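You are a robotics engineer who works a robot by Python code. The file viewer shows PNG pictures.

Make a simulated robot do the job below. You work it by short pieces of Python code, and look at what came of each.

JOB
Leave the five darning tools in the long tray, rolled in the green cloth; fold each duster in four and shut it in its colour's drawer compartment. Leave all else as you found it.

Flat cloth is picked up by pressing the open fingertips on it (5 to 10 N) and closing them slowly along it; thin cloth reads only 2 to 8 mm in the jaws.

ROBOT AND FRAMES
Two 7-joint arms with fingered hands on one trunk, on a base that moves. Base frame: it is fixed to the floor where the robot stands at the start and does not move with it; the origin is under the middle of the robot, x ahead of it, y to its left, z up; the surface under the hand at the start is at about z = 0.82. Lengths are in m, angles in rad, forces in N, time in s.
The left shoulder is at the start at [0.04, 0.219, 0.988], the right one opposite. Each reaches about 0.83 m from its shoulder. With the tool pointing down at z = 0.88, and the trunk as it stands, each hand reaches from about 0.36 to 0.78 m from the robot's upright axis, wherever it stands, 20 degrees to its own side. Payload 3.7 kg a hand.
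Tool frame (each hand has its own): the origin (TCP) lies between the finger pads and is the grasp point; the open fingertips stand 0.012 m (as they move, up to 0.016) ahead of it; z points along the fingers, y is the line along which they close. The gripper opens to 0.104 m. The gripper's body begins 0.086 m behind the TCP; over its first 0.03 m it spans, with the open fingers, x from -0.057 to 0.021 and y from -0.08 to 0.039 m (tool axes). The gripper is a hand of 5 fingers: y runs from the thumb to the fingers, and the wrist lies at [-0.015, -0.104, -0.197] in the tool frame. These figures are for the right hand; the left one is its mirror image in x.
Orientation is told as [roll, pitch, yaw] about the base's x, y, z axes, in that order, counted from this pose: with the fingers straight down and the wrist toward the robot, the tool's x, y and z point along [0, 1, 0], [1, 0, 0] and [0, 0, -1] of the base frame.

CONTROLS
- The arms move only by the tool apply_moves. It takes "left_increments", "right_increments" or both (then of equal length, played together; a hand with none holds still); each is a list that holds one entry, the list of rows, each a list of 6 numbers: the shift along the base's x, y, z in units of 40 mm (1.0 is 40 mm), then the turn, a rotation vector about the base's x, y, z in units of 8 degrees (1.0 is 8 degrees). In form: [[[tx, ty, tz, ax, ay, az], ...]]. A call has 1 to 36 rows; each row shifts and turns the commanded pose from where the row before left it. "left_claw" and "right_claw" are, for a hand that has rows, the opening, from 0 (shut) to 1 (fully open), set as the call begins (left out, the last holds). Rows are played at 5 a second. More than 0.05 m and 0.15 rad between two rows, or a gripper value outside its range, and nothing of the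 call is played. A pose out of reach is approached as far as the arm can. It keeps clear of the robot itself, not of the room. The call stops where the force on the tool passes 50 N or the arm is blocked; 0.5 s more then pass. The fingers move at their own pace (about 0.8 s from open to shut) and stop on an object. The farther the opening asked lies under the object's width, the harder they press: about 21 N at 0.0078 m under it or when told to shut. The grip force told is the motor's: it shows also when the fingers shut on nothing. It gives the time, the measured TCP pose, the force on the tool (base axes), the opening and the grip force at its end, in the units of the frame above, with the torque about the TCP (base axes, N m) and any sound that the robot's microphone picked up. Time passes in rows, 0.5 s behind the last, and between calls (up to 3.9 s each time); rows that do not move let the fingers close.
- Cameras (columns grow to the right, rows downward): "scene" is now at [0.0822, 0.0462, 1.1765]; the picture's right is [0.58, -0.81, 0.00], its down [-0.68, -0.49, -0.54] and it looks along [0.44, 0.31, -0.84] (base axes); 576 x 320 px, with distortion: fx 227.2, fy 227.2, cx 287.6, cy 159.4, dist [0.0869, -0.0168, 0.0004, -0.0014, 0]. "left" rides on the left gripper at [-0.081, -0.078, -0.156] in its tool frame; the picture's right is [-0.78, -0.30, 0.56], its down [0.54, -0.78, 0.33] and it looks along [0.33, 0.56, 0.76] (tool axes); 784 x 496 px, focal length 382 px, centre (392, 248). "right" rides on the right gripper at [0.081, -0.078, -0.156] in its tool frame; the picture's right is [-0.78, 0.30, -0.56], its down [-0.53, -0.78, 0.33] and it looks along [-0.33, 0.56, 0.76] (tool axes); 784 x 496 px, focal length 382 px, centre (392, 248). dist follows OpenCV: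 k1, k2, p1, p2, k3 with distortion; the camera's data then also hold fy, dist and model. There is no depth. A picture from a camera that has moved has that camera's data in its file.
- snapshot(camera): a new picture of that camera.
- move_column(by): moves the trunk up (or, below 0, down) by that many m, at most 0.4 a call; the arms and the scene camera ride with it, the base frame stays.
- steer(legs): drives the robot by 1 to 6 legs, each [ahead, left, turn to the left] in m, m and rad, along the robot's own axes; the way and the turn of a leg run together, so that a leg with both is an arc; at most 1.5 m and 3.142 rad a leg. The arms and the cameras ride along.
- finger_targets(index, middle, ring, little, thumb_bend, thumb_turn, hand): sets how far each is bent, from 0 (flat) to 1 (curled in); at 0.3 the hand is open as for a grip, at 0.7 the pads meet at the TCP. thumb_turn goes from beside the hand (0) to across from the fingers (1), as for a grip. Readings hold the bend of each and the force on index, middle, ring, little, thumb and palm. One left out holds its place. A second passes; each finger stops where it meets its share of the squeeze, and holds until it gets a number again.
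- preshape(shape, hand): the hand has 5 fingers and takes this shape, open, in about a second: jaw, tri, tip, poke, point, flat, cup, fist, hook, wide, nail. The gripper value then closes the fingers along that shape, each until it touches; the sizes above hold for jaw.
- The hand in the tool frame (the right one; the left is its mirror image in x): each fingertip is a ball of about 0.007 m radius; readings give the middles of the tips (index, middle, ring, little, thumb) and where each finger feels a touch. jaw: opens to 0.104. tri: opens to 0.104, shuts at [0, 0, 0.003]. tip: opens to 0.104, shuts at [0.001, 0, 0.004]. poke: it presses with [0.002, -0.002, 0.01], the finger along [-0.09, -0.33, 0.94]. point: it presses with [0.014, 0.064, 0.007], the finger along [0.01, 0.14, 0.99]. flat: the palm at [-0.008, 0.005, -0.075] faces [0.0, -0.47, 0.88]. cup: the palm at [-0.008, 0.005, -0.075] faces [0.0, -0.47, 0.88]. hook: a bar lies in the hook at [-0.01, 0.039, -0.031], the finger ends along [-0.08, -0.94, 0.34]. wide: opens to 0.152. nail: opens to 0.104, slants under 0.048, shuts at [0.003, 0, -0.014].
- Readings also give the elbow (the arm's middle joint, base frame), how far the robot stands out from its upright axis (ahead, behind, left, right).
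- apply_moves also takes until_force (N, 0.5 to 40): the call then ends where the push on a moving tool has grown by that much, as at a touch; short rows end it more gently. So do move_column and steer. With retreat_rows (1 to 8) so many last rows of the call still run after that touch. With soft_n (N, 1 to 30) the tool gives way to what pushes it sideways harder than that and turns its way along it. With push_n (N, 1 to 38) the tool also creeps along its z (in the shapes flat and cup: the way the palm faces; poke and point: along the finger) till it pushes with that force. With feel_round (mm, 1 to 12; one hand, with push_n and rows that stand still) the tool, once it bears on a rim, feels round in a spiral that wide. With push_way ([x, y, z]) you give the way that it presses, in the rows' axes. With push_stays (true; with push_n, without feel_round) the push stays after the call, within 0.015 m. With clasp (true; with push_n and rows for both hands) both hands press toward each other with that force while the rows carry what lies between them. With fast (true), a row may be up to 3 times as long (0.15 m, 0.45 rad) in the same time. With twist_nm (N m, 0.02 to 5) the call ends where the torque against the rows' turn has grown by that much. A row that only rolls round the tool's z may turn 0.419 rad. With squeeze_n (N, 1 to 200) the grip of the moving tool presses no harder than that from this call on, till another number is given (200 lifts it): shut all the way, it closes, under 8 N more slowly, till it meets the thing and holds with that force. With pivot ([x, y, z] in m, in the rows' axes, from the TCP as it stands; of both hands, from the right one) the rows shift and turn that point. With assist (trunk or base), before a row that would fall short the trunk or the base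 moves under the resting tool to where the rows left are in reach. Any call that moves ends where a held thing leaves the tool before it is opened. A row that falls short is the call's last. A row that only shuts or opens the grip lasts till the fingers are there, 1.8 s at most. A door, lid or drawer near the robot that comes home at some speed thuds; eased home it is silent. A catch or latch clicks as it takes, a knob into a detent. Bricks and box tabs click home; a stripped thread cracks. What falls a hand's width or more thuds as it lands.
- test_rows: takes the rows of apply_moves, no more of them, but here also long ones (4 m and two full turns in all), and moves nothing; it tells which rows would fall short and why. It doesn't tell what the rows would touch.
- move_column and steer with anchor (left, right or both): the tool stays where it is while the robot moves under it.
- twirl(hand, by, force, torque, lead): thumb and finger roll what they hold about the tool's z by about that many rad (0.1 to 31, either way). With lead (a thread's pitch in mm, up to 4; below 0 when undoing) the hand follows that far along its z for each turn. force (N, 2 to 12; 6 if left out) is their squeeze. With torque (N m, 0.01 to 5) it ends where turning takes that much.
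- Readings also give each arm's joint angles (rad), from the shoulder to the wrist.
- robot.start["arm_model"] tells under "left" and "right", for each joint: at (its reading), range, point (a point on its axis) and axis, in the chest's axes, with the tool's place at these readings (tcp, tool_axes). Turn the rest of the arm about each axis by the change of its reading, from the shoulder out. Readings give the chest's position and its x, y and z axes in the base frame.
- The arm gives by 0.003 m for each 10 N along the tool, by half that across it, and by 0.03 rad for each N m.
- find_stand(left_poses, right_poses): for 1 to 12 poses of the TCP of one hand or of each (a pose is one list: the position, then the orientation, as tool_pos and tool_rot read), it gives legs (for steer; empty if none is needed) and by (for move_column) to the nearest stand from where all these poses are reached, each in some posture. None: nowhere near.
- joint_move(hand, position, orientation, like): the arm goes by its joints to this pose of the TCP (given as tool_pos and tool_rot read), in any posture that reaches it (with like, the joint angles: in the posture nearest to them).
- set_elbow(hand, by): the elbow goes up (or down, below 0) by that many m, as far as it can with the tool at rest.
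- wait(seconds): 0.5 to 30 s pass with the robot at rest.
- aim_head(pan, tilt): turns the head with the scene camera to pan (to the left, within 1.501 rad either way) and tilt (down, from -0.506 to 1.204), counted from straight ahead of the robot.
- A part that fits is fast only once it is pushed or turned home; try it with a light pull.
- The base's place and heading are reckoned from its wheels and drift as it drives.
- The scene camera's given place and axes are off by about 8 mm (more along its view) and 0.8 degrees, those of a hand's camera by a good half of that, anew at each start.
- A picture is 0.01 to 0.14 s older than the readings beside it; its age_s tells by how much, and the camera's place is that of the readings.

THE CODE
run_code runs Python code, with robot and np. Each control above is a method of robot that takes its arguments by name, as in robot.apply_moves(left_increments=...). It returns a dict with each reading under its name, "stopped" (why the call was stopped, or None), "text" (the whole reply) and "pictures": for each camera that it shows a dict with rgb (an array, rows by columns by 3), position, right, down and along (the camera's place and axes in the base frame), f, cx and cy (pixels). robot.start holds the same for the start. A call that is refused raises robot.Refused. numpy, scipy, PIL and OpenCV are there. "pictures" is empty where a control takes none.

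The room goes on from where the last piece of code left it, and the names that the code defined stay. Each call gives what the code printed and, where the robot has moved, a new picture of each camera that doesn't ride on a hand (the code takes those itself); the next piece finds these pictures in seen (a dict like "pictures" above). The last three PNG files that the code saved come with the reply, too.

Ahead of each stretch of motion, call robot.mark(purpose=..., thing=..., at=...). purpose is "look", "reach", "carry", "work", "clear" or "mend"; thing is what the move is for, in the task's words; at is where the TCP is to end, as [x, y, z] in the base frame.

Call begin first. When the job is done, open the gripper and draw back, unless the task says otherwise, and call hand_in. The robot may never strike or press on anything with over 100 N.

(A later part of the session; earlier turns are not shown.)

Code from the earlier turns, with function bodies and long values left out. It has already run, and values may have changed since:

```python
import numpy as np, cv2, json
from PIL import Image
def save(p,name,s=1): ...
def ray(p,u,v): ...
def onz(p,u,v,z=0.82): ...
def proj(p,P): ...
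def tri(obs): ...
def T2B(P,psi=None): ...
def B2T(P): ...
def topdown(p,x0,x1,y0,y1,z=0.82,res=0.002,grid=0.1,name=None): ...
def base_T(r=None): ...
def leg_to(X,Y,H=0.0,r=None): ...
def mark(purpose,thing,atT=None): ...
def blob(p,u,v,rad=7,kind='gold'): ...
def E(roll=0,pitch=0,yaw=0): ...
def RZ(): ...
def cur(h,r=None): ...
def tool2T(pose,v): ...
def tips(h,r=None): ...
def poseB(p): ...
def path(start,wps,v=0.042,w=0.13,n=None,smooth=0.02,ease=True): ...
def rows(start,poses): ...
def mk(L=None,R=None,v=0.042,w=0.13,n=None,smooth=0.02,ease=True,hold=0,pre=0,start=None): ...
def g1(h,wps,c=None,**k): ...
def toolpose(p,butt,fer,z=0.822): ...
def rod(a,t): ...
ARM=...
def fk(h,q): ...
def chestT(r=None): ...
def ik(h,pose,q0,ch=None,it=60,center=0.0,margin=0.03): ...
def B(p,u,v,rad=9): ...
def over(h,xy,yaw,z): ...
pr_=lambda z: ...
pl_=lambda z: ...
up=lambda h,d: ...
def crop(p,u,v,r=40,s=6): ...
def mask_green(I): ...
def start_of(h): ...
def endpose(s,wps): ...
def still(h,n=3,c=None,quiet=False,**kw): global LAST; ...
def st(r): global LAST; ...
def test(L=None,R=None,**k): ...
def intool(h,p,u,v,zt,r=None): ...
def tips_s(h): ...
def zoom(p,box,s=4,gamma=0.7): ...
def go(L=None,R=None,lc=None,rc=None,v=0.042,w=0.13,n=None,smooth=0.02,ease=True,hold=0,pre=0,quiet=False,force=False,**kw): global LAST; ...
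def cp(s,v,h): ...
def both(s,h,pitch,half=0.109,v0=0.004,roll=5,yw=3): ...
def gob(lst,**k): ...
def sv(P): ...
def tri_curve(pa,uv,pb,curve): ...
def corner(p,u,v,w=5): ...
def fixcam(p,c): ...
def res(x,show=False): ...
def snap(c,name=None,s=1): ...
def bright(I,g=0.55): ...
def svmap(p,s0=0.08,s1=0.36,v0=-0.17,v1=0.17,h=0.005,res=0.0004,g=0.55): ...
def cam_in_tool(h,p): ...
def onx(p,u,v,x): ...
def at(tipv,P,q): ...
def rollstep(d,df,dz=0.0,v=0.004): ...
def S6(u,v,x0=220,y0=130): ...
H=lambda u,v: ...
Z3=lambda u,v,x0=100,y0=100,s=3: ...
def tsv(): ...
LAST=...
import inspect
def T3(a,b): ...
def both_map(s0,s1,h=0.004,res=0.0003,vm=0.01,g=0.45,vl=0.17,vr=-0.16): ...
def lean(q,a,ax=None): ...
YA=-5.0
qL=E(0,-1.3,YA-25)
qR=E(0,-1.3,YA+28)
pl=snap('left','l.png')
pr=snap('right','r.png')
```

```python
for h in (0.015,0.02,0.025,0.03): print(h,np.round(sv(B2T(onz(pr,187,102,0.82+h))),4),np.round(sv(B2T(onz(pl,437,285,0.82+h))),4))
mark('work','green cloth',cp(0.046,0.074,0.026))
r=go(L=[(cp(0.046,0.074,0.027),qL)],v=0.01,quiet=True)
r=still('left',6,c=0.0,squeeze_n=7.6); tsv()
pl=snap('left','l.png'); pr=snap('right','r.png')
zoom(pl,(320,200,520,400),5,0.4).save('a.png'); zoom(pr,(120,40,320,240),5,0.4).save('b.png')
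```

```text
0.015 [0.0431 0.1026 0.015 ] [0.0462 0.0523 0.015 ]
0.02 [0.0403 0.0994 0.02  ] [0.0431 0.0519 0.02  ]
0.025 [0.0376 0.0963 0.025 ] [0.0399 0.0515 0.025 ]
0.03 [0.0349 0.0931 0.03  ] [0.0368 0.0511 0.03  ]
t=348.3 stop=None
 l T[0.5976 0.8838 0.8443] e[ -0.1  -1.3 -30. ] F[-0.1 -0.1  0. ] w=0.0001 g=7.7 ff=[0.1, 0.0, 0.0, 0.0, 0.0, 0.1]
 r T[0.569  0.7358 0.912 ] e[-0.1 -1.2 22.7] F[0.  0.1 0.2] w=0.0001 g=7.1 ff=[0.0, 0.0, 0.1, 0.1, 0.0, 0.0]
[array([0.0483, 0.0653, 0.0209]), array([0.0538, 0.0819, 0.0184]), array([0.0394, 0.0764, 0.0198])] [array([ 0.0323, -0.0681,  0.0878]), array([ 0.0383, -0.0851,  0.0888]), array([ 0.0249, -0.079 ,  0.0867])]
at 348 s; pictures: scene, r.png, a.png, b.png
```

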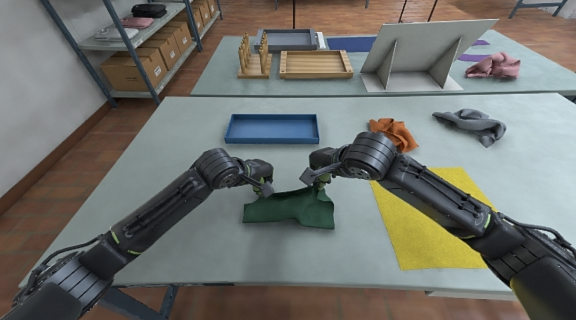

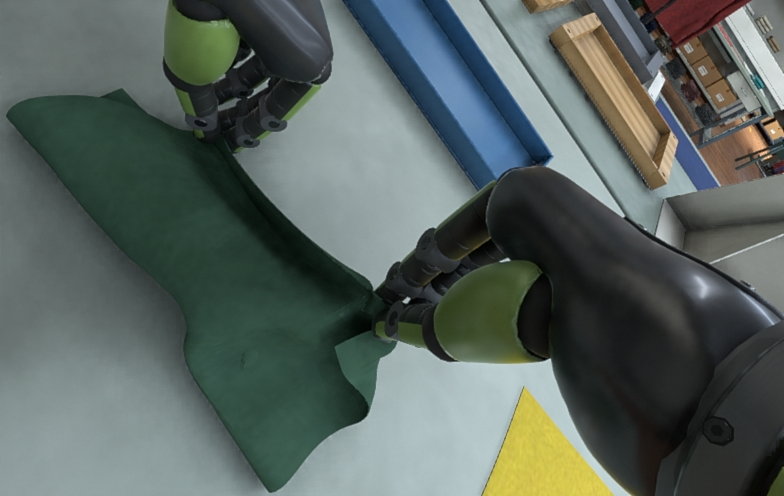

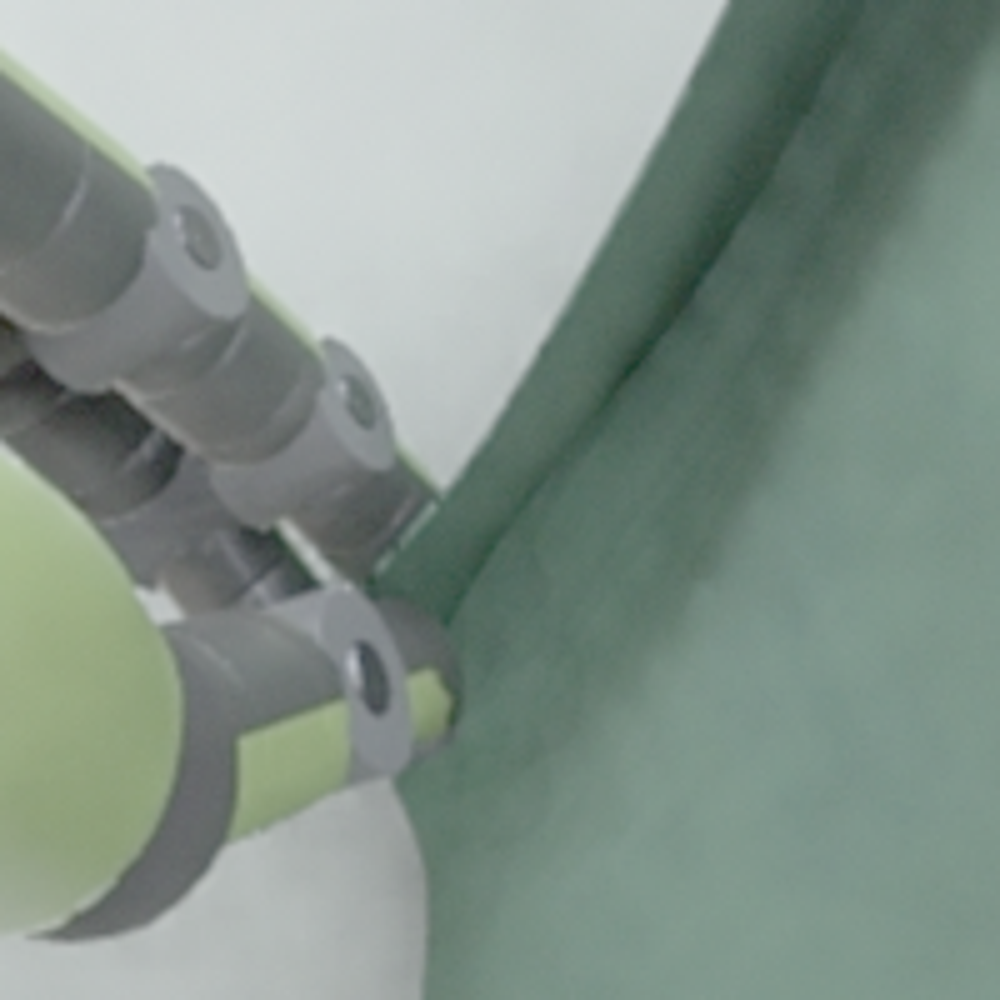

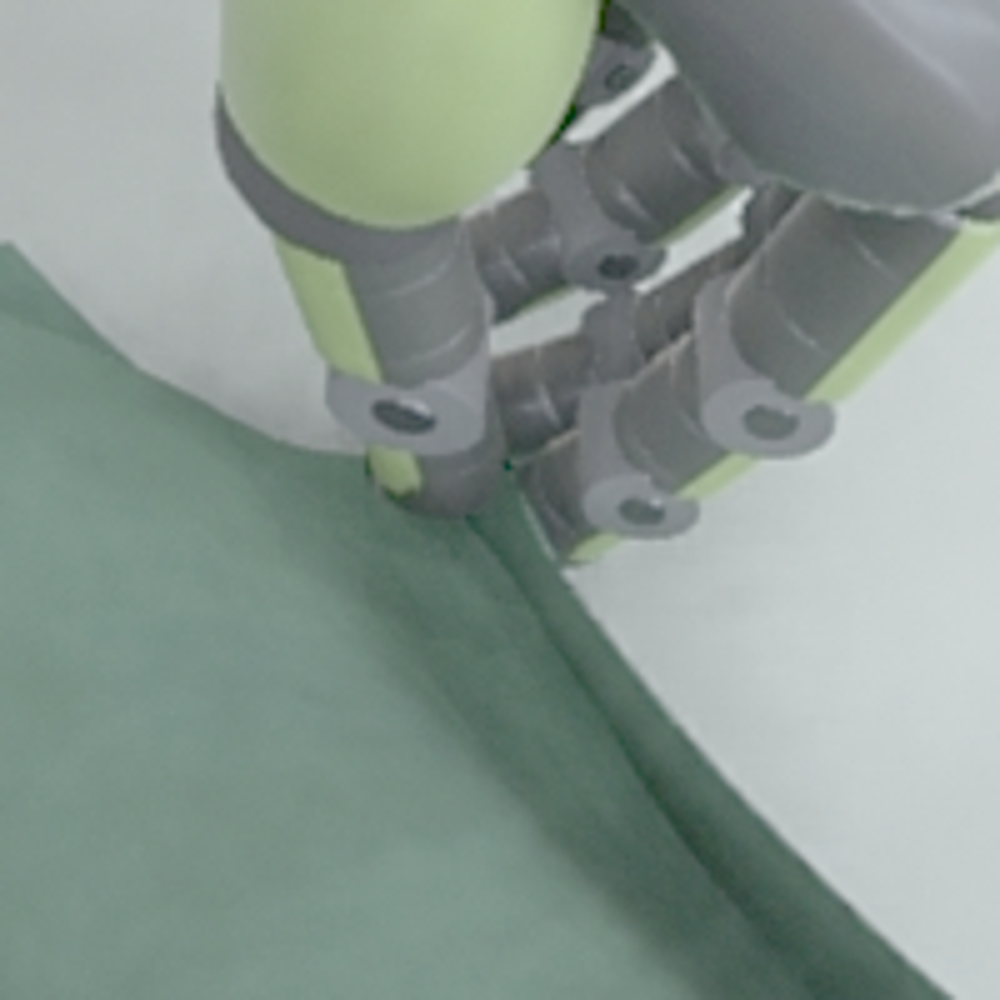

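```python
r=go(L=[(cp(0.048,0.078,0.055),qL),(cp(0.042,0.085,0.088),qL)],R=[(cp(0.036,-0.077,0.092),qR),(cp(0.042,-0.078,0.092),qR)],v=0.012)
pl=snap('left','l.png'); pr=snap('right','r.png')
both_map(-0.08,0.10,h=0.008,vm=0.0,vl=0.16).save('a.png')
```

```text
t=350.2 stop=None
 l T[0.5954 0.8958 0.9062] e[ -0.1  -1.3 -30. ] F[-0.3  0.6  1.5] w=0.0001 g=7.4 ff=[0.1, 0.0, 0.1, 0.0, 0.0, 0.0]
 r T[0.5794 0.7337 0.9119] e[-0.1 -1.2 22.7] F[ 0.5 -0.4 -0.3] w=0.0001 g=7.8 ff=[0.0, 0.1, 0.0, 0.0, 0.0, 0.1]
at 350 s; pictures: scene, l.png, r.png, a.png
```

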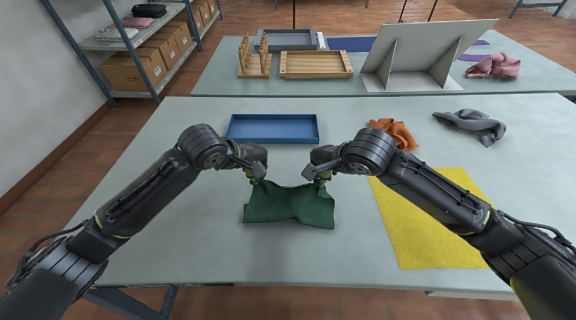

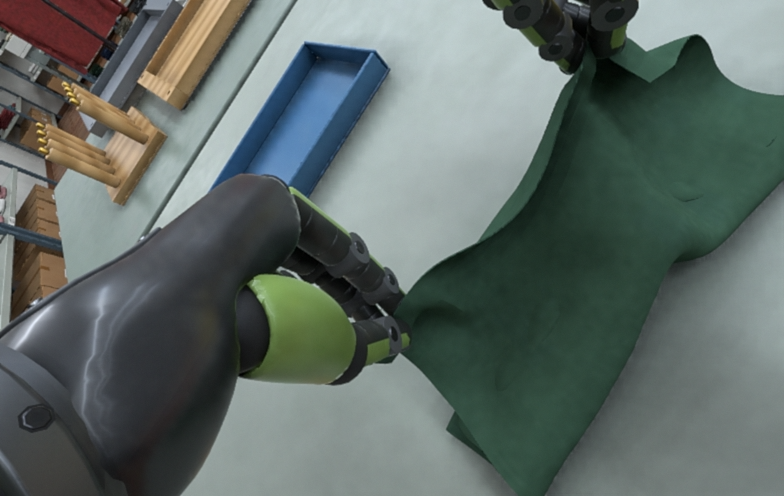

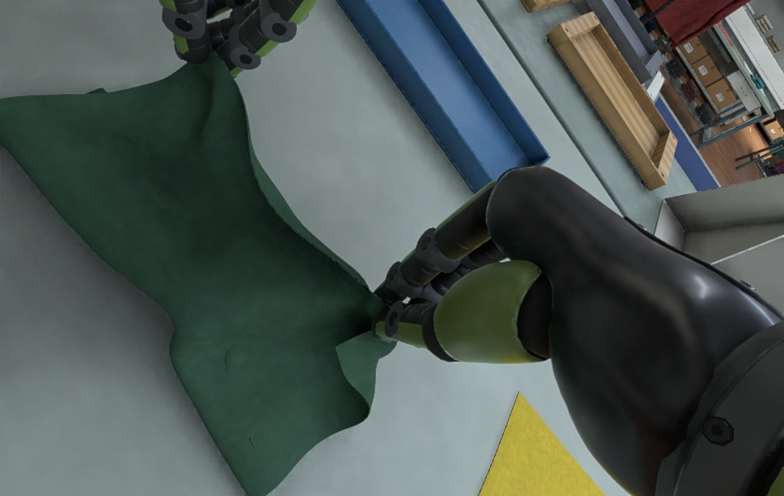

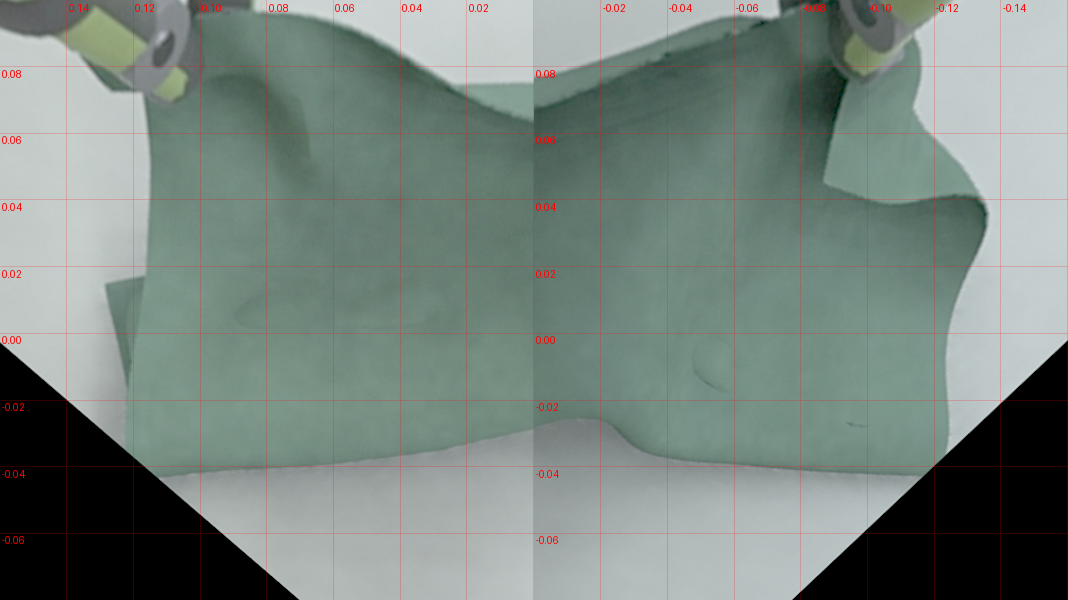

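```python
r=go(L=[(cp(0.052,0.096,0.09),qL),(cp(0.068,0.1,0.088),qL)],R=[(cp(0.054,-0.081,0.092),qR),(cp(0.072,-0.082,0.09),qR)],v=0.01)
pl=snap('left','l.png'); pr=snap('right','r.png')
both_map(-0.06,0.12,h=0.008,vm=0.0,vl=0.16).save('a.png')
```

```text
t=351.7 stop=None
 l T[0.6211 0.9078 0.9083] e[ -0.2  -1.3 -30.1] F[ 0.  -3.8 -0.6] w=0.0001 g=7.8 ff=[0.1, 0.0, 0.1, 0.1, 0.0, 0.0]
 r T[0.609  0.7294 0.9115] e[ 0.1 -1.3 23. ] F[0.6 5.1 0.3] w=0.0001 g=7.1 ff=[0.0, 0.0, 0.0, 0.0, 0.1, 0.0]
at 352 s; pictures: scene, l.png, r.png, a.png
```

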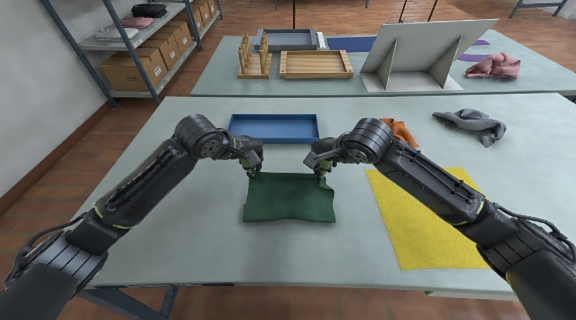

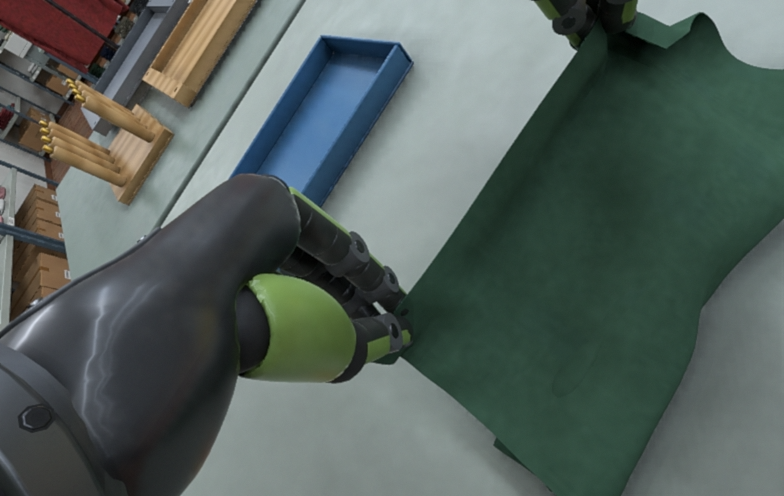

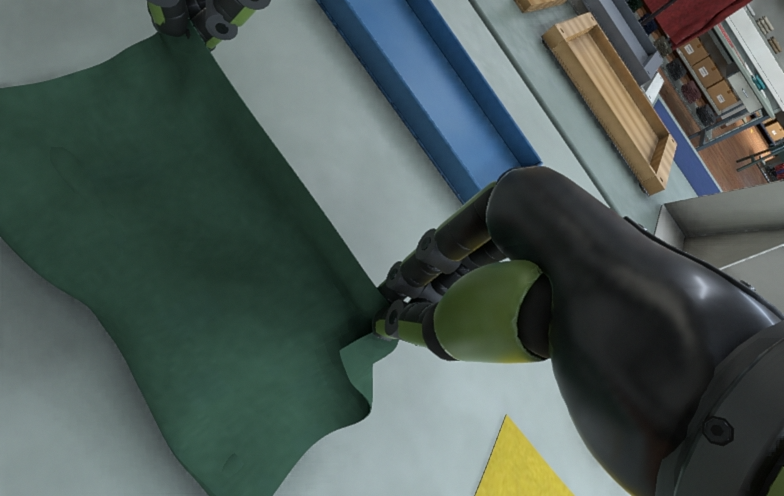

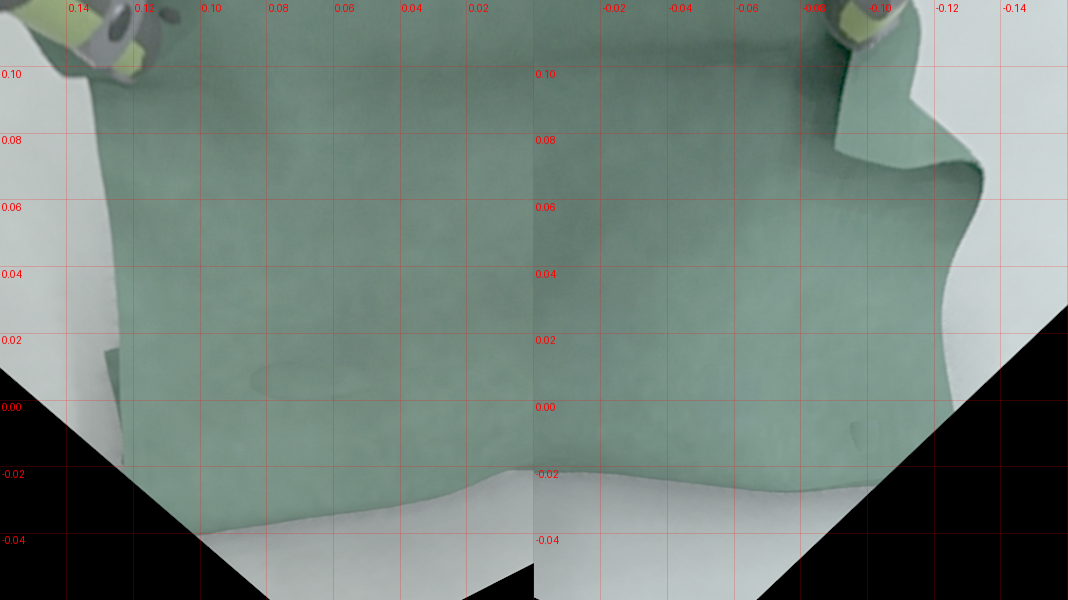

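```python
r=go(L=[(cp(0.084,0.096,0.084),qL),(cp(0.094,0.096,0.055),qL),(cp(0.09,0.096,0.03),qL),(cp(0.087,0.096,0.018),qL)],R=[(cp(0.08,-0.08,0.086),qR),(cp(0.092,-0.08,0.056),qR),(cp(0.091,-0.08,0.03),qR),(cp(0.088,-0.08,0.017),qR)],v=0.012)
pl=snap('left','l.png'); pr=snap('right','r.png')
both_map(-0.06,0.12,h=0.008,vm=0.0,vl=0.16).save('a.png')
```

```text
t=354.9 stop=None
 l T[0.64   0.9043 0.8353] e[ -0.3  -1.3 -30.1] F[-0.2 -1.   0.8] w=0.0001 g=7.7 ff=[0.0, 0.1, 0.0, 0.0, 0.1, 0.0]
 r T[0.6269 0.7285 0.8385] e[-0.2 -1.3 22.7] F[-0.6 -0.1  0.1] w=0.0001 g=7.8 ff=[0.0, 0.0, 0.1, 0.1, 0.1, 0.0]
at 355 s; pictures: scene, l.png, r.png, a.png
```

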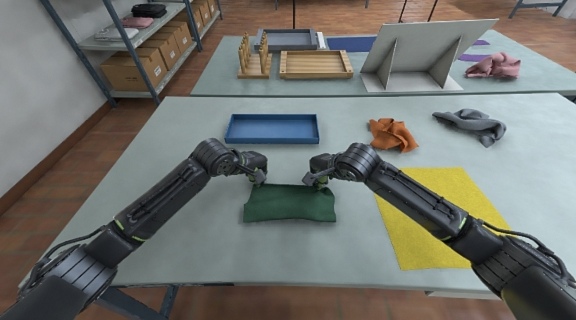

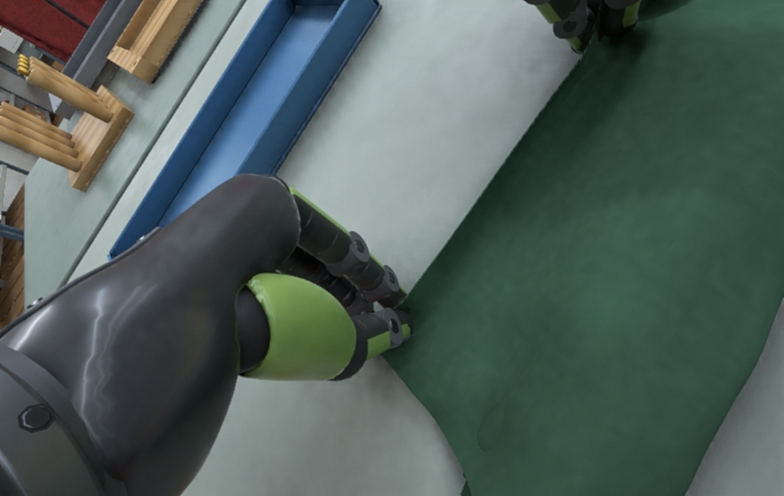

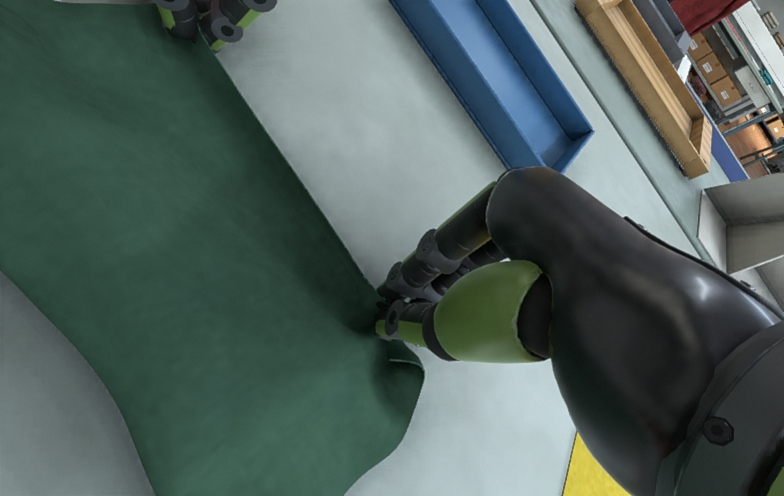

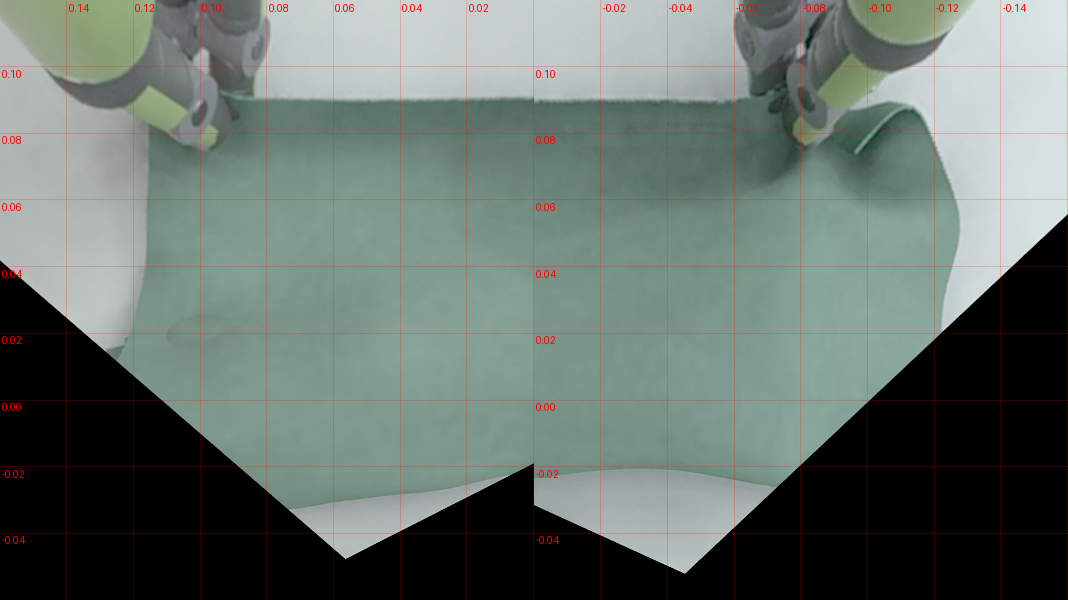

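```python
mark('clear','green cloth',cp(0.08,0.0,0.08))
r=go(L=[(cp(0.098,0.094,0.0195),qL)],R=[(cp(0.099,-0.077,0.018),qR)],lc=0.25,rc=0.25,n=3,quiet=True)
r=go(L=[(cp(0.118,0.096,0.021),qL),(cp(0.12,0.098,0.045),qL),(cp(0.08,0.08,0.085),qL)],R=[(cp(0.119,-0.078,0.02),qR),(cp(0.121,-0.084,0.045),qR),(cp(0.085,-0.13,0.085),qR)],v=0.022,smooth=0.008)
pl=snap('left','l.png'); pr=snap('right','r.png')
both_map(-0.06,0.12,h=0.008,vm=0.0,vl=0.16).save('a.png')
```

```text
t=357.9 stop=None
 l T[0.6319 0.8895 0.9027] e[ -0.1  -1.3 -30. ] F[-0.2 -1.6 -0.8] w=0.0254 g=0.1 ff=[0.1, 0.0, 0.1, 0.0, 0.0, 0.0]
 r T[0.6171 0.6769 0.9055] e[-0.1 -1.4 22.7] F[ 1.   0.9 -0.2] w=0.0265 g=0.1 ff=[0.0, 0.1, 0.0, 0.1, 0.1, 0.1]
at 358 s; pictures: scene, l.png, r.png, a.png
```

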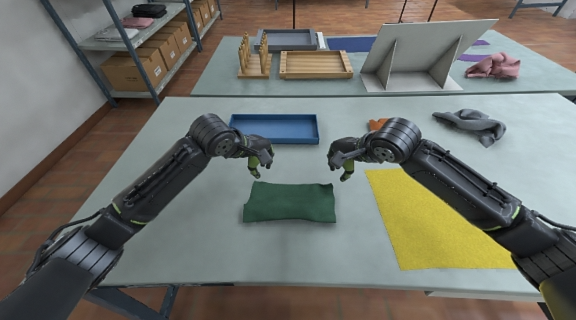

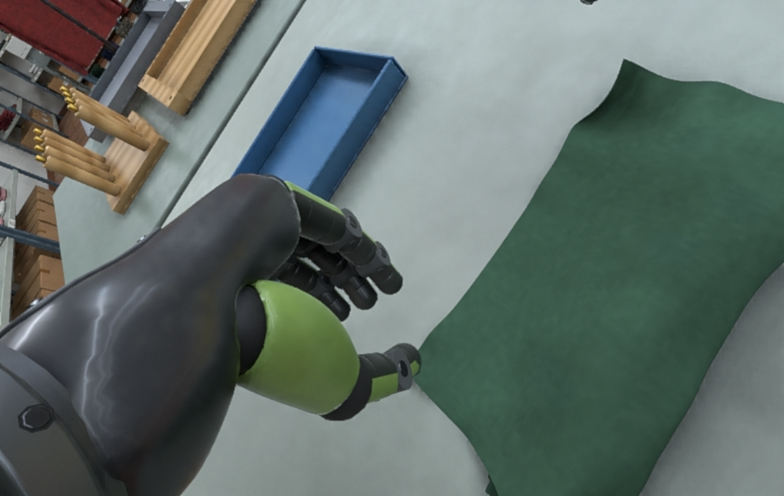

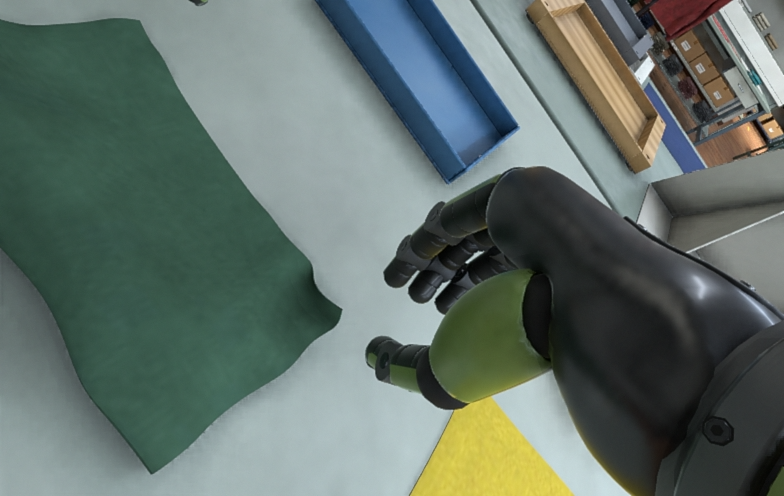

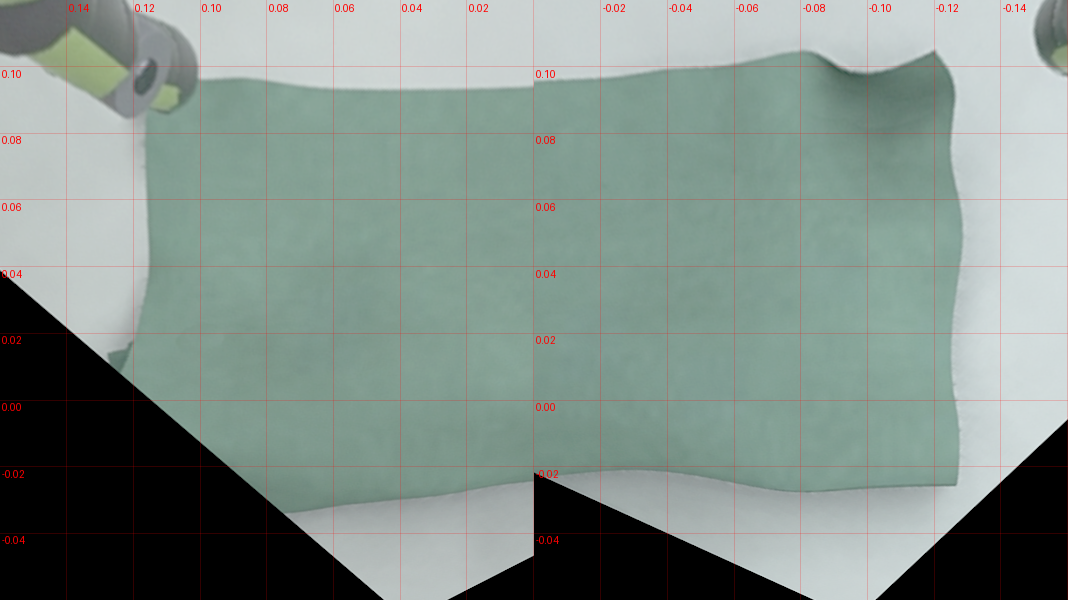

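```python
zoom(pl,(220,30,420,210),5,0.6).save('a.png'); zoom(pr,(340,0,540,200),5,0.6).save('b.png')
ps=snap('scene'); zoom(ps,(215,105,330,155),9,0.6).save('c.png')
```

```text
at 358 s; pictures: a.png, b.png, c.png
```

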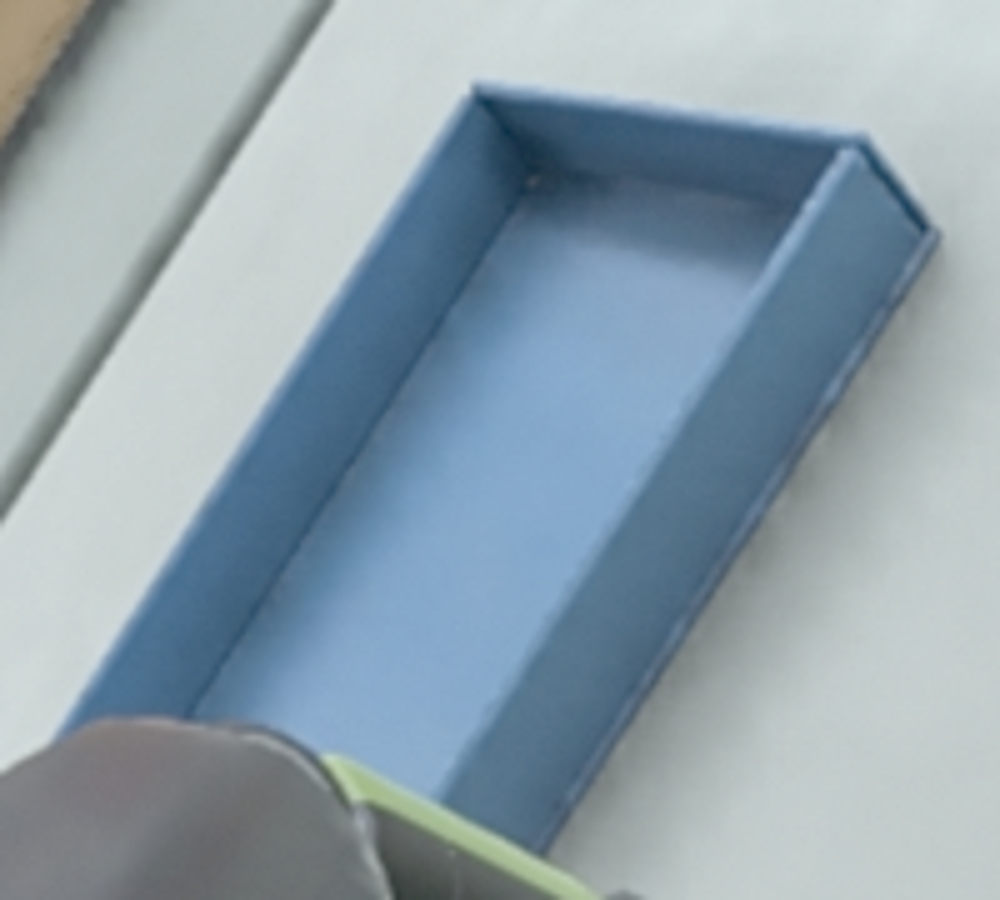

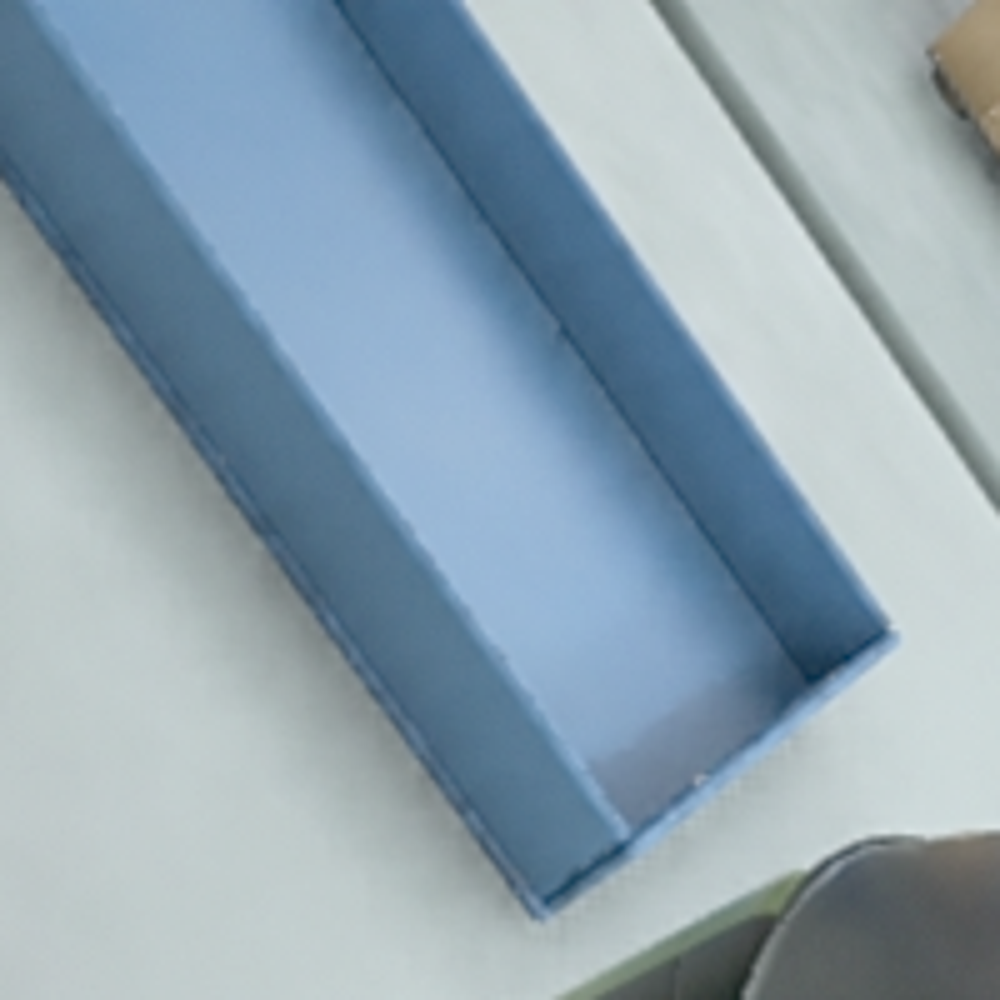

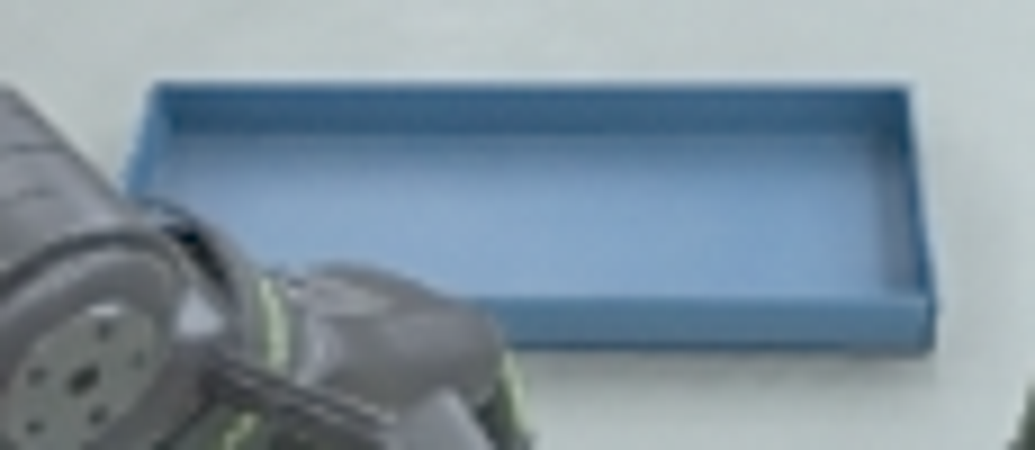

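```python
def TT(pa,a,pb,b):
    P,e=tri([(pa,*a),(pb,*b)]); return np.round(B2T(P),4),np.round(e[0],4)
print('far right top',TT(pl,(220+474/5,30+83/5),pr,(340+897/5,636/5)))
print('near right top',TT(pl,(220+864/5,30+137/5),pr,(340+630/5,850/5)))
print('near right bottom',TT(pl,(220+941/5,30+234/5),pr,(340+541/5,920/5)))
for n,u in (('FR',(215+908/9,105+86/9)),('FL',(215+157/9,105+84/9)),('NR',(215+932/9,105+298/9))): print(n,np.round(B2T(onz(ps,*u,0.853)),4))
print('near rim L',np.round(B2T(onz(pr,340+20/5,0,0.853)),4),np.round(B2T(onz(pl,220+445/5,30+795/5,0.853)),4))
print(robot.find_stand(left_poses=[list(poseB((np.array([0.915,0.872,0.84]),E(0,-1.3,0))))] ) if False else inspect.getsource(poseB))
```

```text
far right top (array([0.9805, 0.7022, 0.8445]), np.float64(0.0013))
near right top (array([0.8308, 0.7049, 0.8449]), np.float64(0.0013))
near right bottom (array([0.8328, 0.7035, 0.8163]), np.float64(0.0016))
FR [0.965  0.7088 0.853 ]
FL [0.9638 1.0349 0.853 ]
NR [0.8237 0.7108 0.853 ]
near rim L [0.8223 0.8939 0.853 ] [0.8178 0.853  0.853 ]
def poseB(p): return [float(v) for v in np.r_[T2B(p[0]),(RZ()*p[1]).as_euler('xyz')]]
at 358 s; pictures: none, as the robot has not moved
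```

```python
print(LAST['stands out'],LAST['chest position'],LAST['trunk travel left (down, up)'],base_T())
for pit in (-1.3,-10,-20):
    Ps=[poseB((np.array([0.925,0.872,0.836]),E(0,pit,0))),poseB((np.array([0.92,0.872,0.92]),E(0,pit,0)))]
    r=robot.find_stand(left_poses=Ps); print(pit,r['text'])
```

```text
[0.592, 0.34, 0.416, 0.485] [-0.2338, 0.7886, 1.1672] [-0.404, 0.067] [ 0.1015  0.8124 -0.002 ]
-1.3 legs: [[0.225, 0.0, 0.0]]
by: 0.0
-10 legs: [[0.225, 0.0, 0.0]]
by: 0.0
-20 legs: [[0.15, -0.075, 0.0]]
by: -0.1
at 358 s; pictures: scene
```

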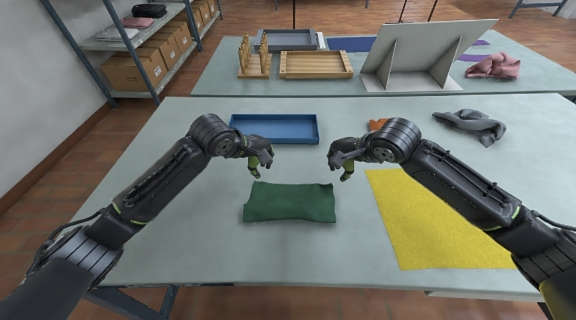

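```python
print(chestT())
q0=np.array(LAST['left_joint angles'])
for pit in (-1.3,-15,-30):
  for dz in (0,-0.08,-0.16):
    out=[]
    for Yb in (0.812,0.72):
      for Xb in np.arange(0.10,0.34,0.01):
        ch=chestT().copy(); ch[0]+=Xb-base_T()[0]; ch[1]+=Yb-base_T()[1]; ch[2]+=dz
        q,e,pts=ik('left',(np.array([0.92,0.872,0.837]),E(0,pit,0)),q0,ch)
        if e<5e-4 and abs(q[3])>0.3: out.append((Yb,round(Xb,2),np.round(q,1).tolist(),np.round(pts[3],2).tolist())); break
    print(pit,dz,out)
print(ARM['left']['rg'])
```

```text
[ 0.1064  0.8156  1.1672 -0.002 ]
-1.3 0 [(0.812, np.float64(0.2), [1.2, -0.0, -1.0, 0.5, 0.5, -0.9, 0.6], [0.54, 1.0, 1.06]), (0.72, np.float64(0.18), [1.2, 0.1, -0.8, 0.4, 0.6, -0.9, 0.3], [0.53, 0.95, 1.07])]
-1.3 -0.08 [(0.812, np.float64(0.18), [1.4, -0.1, -0.9, 0.4, 0.6, -1.0, 0.5], [0.53, 0.99, 1.04]), (0.72, np.float64(0.17), [1.3, 0.1, -0.8, 0.5, 0.6, -1.0, 0.3], [0.53, 0.95, 1.02])]
-1.3 -0.16 [(0.812, np.float64(0.18), [1.5, -0.1, -0.9, 0.4, 0.7, -1.1, 0.5], [0.54, 0.99, 0.99]), (0.72, np.float64(0.17), [1.4, 0.1, -0.8, 0.5, 0.6, -1.2, 0.3], [0.53, 0.96, 0.98])]
-15 0 [(0.812, np.float64(0.16), [1.2, -0.1, -1.0, 0.4, 0.3, -0.6, 0.7], [0.5, 0.99, 1.06]), (0.72, np.float64(0.15), [1.1, 0.1, -0.8, 0.5, 0.4, -0.6, 0.5], [0.49, 0.95, 1.04])]
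-15 -0.08 [(0.812, np.float64(0.14), [1.3, -0.1, -0.9, 0.3, 0.4, -0.7, 0.6], [0.49, 0.98, 1.02]), (0.72, np.float64(0.13), [1.3, 0.1, -0.8, 0.5, 0.5, -0.7, 0.4], [0.48, 0.95, 1.01])]
-15 -0.16 [(0.812, np.float64(0.14), [1.4, -0.1, -0.9, 0.5, 0.5, -0.9, 0.6], [0.5, 1.0, 0.97]), (0.72, np.float64(0.12), [1.4, 0.0, -0.8, 0.4, 0.5, -0.8, 0.3], [0.48, 0.94, 0.97])]
-30 0 [(0.812, np.float64(0.14), [1.1, -0.1, -0.9, 0.4, -0.3, -0.5, 1.2], [0.47, 0.99, 1.03]), (0.72, np.float64(0.12), [1.1, 0.0, -0.7, 0.4, -0.2, -0.3, 0.8], [0.45, 0.93, 1.03])]
-30 -0.08 [(0.812, np.float64(0.11), [1.3, -0.1, -0.9, 0.3, -0.0, -0.5, 0.9], [0.46, 0.98, 1.0]), (0.72, np.float64(0.1), [1.2, 0.1, -0.7, 0.5, 0.1, -0.4, 0.6], [0.44, 0.95, 0.98])]
-30 -0.16 [(0.812, np.float64(0.1), [1.4, -0.1, -0.9, 0.4, 0.2, -0.6, 0.8], [0.45, 0.99, 0.96]), (0.72, np.float64(0.1), [1.3, 0.1, -0.7, 0.6, 0.2, -0.6, 0.5], [0.45, 0.96, 0.92])]
[[-1.1519  2.9671]
 [-0.4014  2.5656]
 [-2.5656  2.5656]
 [ 0.0349  2.5133]
 [-2.8623  2.8623]
 [-2.0071  2.0071]
 [-3.002   3.002 ]]
at 358 s; pictures: none, as the robot has not moved
```

```python
qL=E(0,-1.3,YA)
mark('reach','green cloth',cp(0.007,0.0,0.015))
r=go(L=[(cp(0.04,0.045,0.08),E(0,-1.3,-20)),(cp(0.008,0.002,0.056),qL)],R=[(np.array([0.58,0.60,0.93]),E(0,0,25)),(np.array([0.55,0.56,0.94]),E(0,0,25))],lc=0.72,v=0.028)
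plo=pl
pl=snap('left','l.png'); pr=snap('right','r.png')
a=svmap(pl,-0.06,0.12,-0.16,0.16,h=0.008,res=0.0003,g=0.45); b=svmap(pr,-0.06,0.12,-0.16,0.16,h=0.008,res=0.0003,g=0.45)
I=Image.new('RGB',(a.width,a.height*2)); I.paste(a,(0,0)); I.paste(b,(0,a.height)); I.save('a.png')
```

```text
t=360.3 stop=None
 l T[0.5537 0.8151 0.8752] e[-0.1 -1.3 -5. ] F[-0.   0.9  0.6] w=0.0757 g=0.0 ff=[0.1, 0.0, 0.0, 0.1, 0.1, 0.0]
 r T[0.5511 0.5593 0.941 ] e[ 0.1 -0.1 25. ] F[-0.6  0.5  0.2] w=0.0265 g=0.1 ff=[0.0, 0.0, 0.0, 0.0, 0.0, 0.1]
at 360 s; pictures: scene, l.png, r.png, a.png
```

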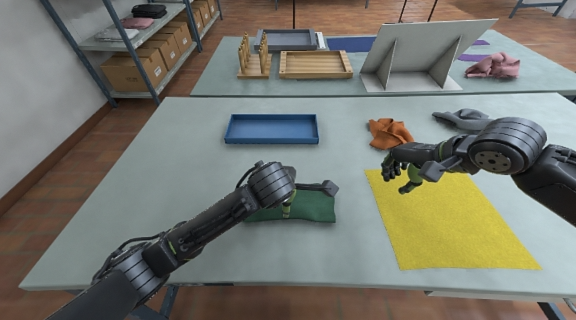

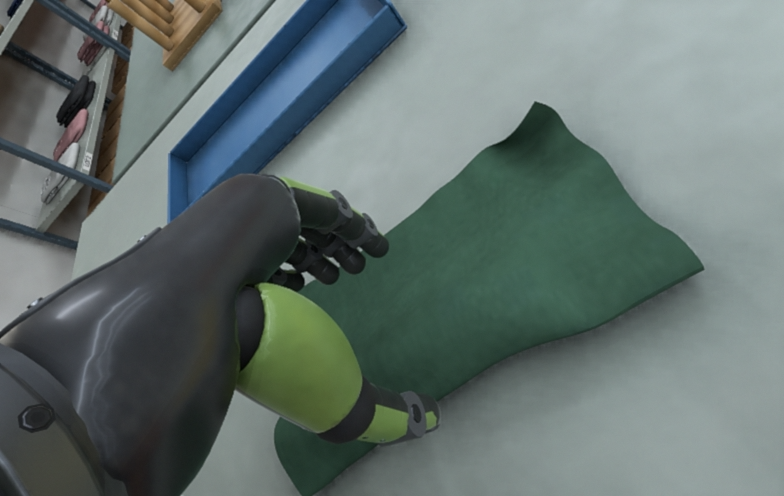

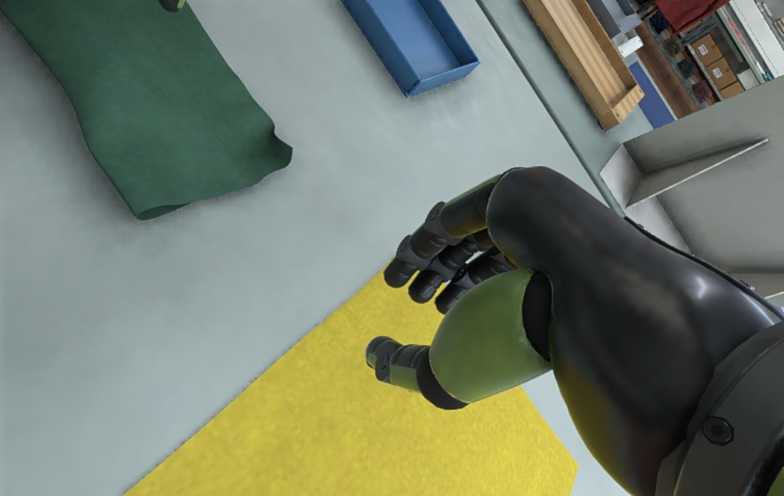

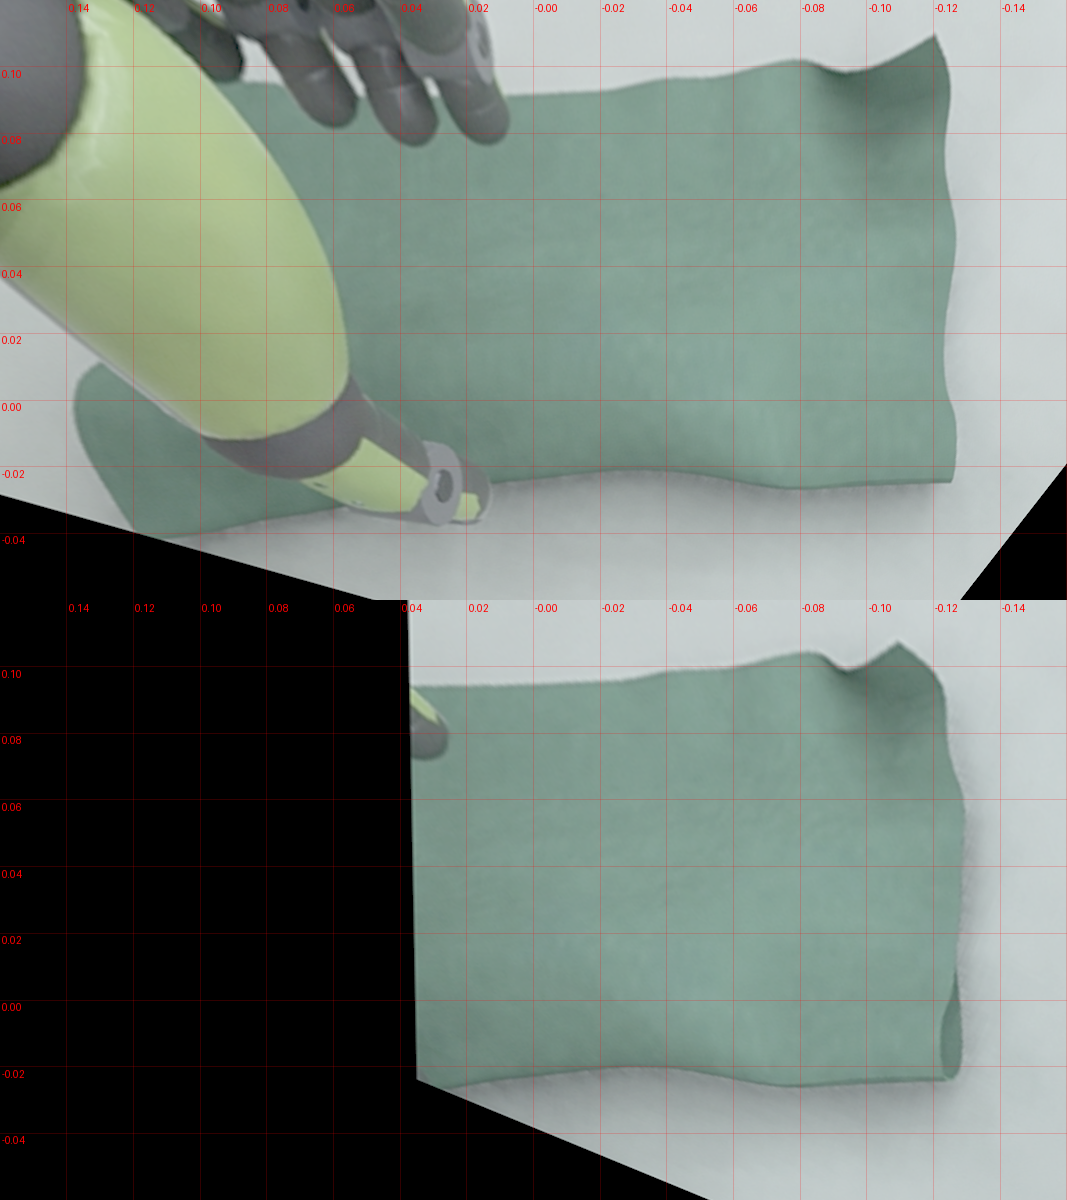

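```python
r=go(L=[(cp(0.007,0.0,0.03),qL),(cp(0.007,0.0,0.0158),qL)],v=0.014); tsv()
pl=snap('left','l0.png')
mark('work','green cloth',cp(0.005,0.0,0.015))
r=go(L=[(cp(0.005,0.0,0.015),qL)],lc=0.17,n=1,hold=8,squeeze_n=7); tsv()
pl=snap('left','l.png'); pr=snap('right','r.png')
```

```text
t=361.6 stop=None
 l T[0.5523 0.8152 0.8349] e[-0.1 -1.3 -5. ] F[ 0.7 -0.2 -0.4] w=0.0757 g=0.1 ff=[0.0, 0.0, 0.0, 0.1, 0.1, 0.0]
 r T[0.5511 0.5594 0.941 ] e[ 0.1 -0.1 25. ] F[0.1 0.9 0.3] w=0.0265 g=0.0 ff=[0.0, 0.0, 0.0, 0.0, 0.1, 0.1]
[array([ 0.0508, -0.0064,  0.0119]), array([0.0512, 0.0116, 0.0125]), array([-0.0371,  0.0014,  0.0108])] [array([ 0.0421, -0.2388,  0.1166]), array([ 0.0505, -0.2534,  0.1159]), array([ 0.0106, -0.2635,  0.1182])]
t=363.6 stop=None
 l T[0.5509 0.8156 0.8353] e[-0.1 -1.4 -5. ] F[ 0.3 -0.2  2.3] w=0.0251 g=5.2 ff=[3.1, 0.8, 0.6, 0.0, 0.4, 0.0]
 r T[0.5511 0.5595 0.941 ] e[ 0.1 -0.1 25. ] F[ 0.   0.4 -0.1] w=0.0265 g=0.1 ff=[0.0, 0.0, 0.1, 0.1, 0.1, 0.0]
[array([ 0.0239, -0.0041,  0.0113]), array([0.0246, 0.0119, 0.0125]), array([-0.0192,  0.0001,  0.0114])] [array([ 0.042 , -0.2388,  0.1166]), array([ 0.0504, -0.2534,  0.1159]), array([ 0.0105, -0.2635,  0.1182])]
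at 364 s; pictures: scene, l0.png, l.png, r.png
```

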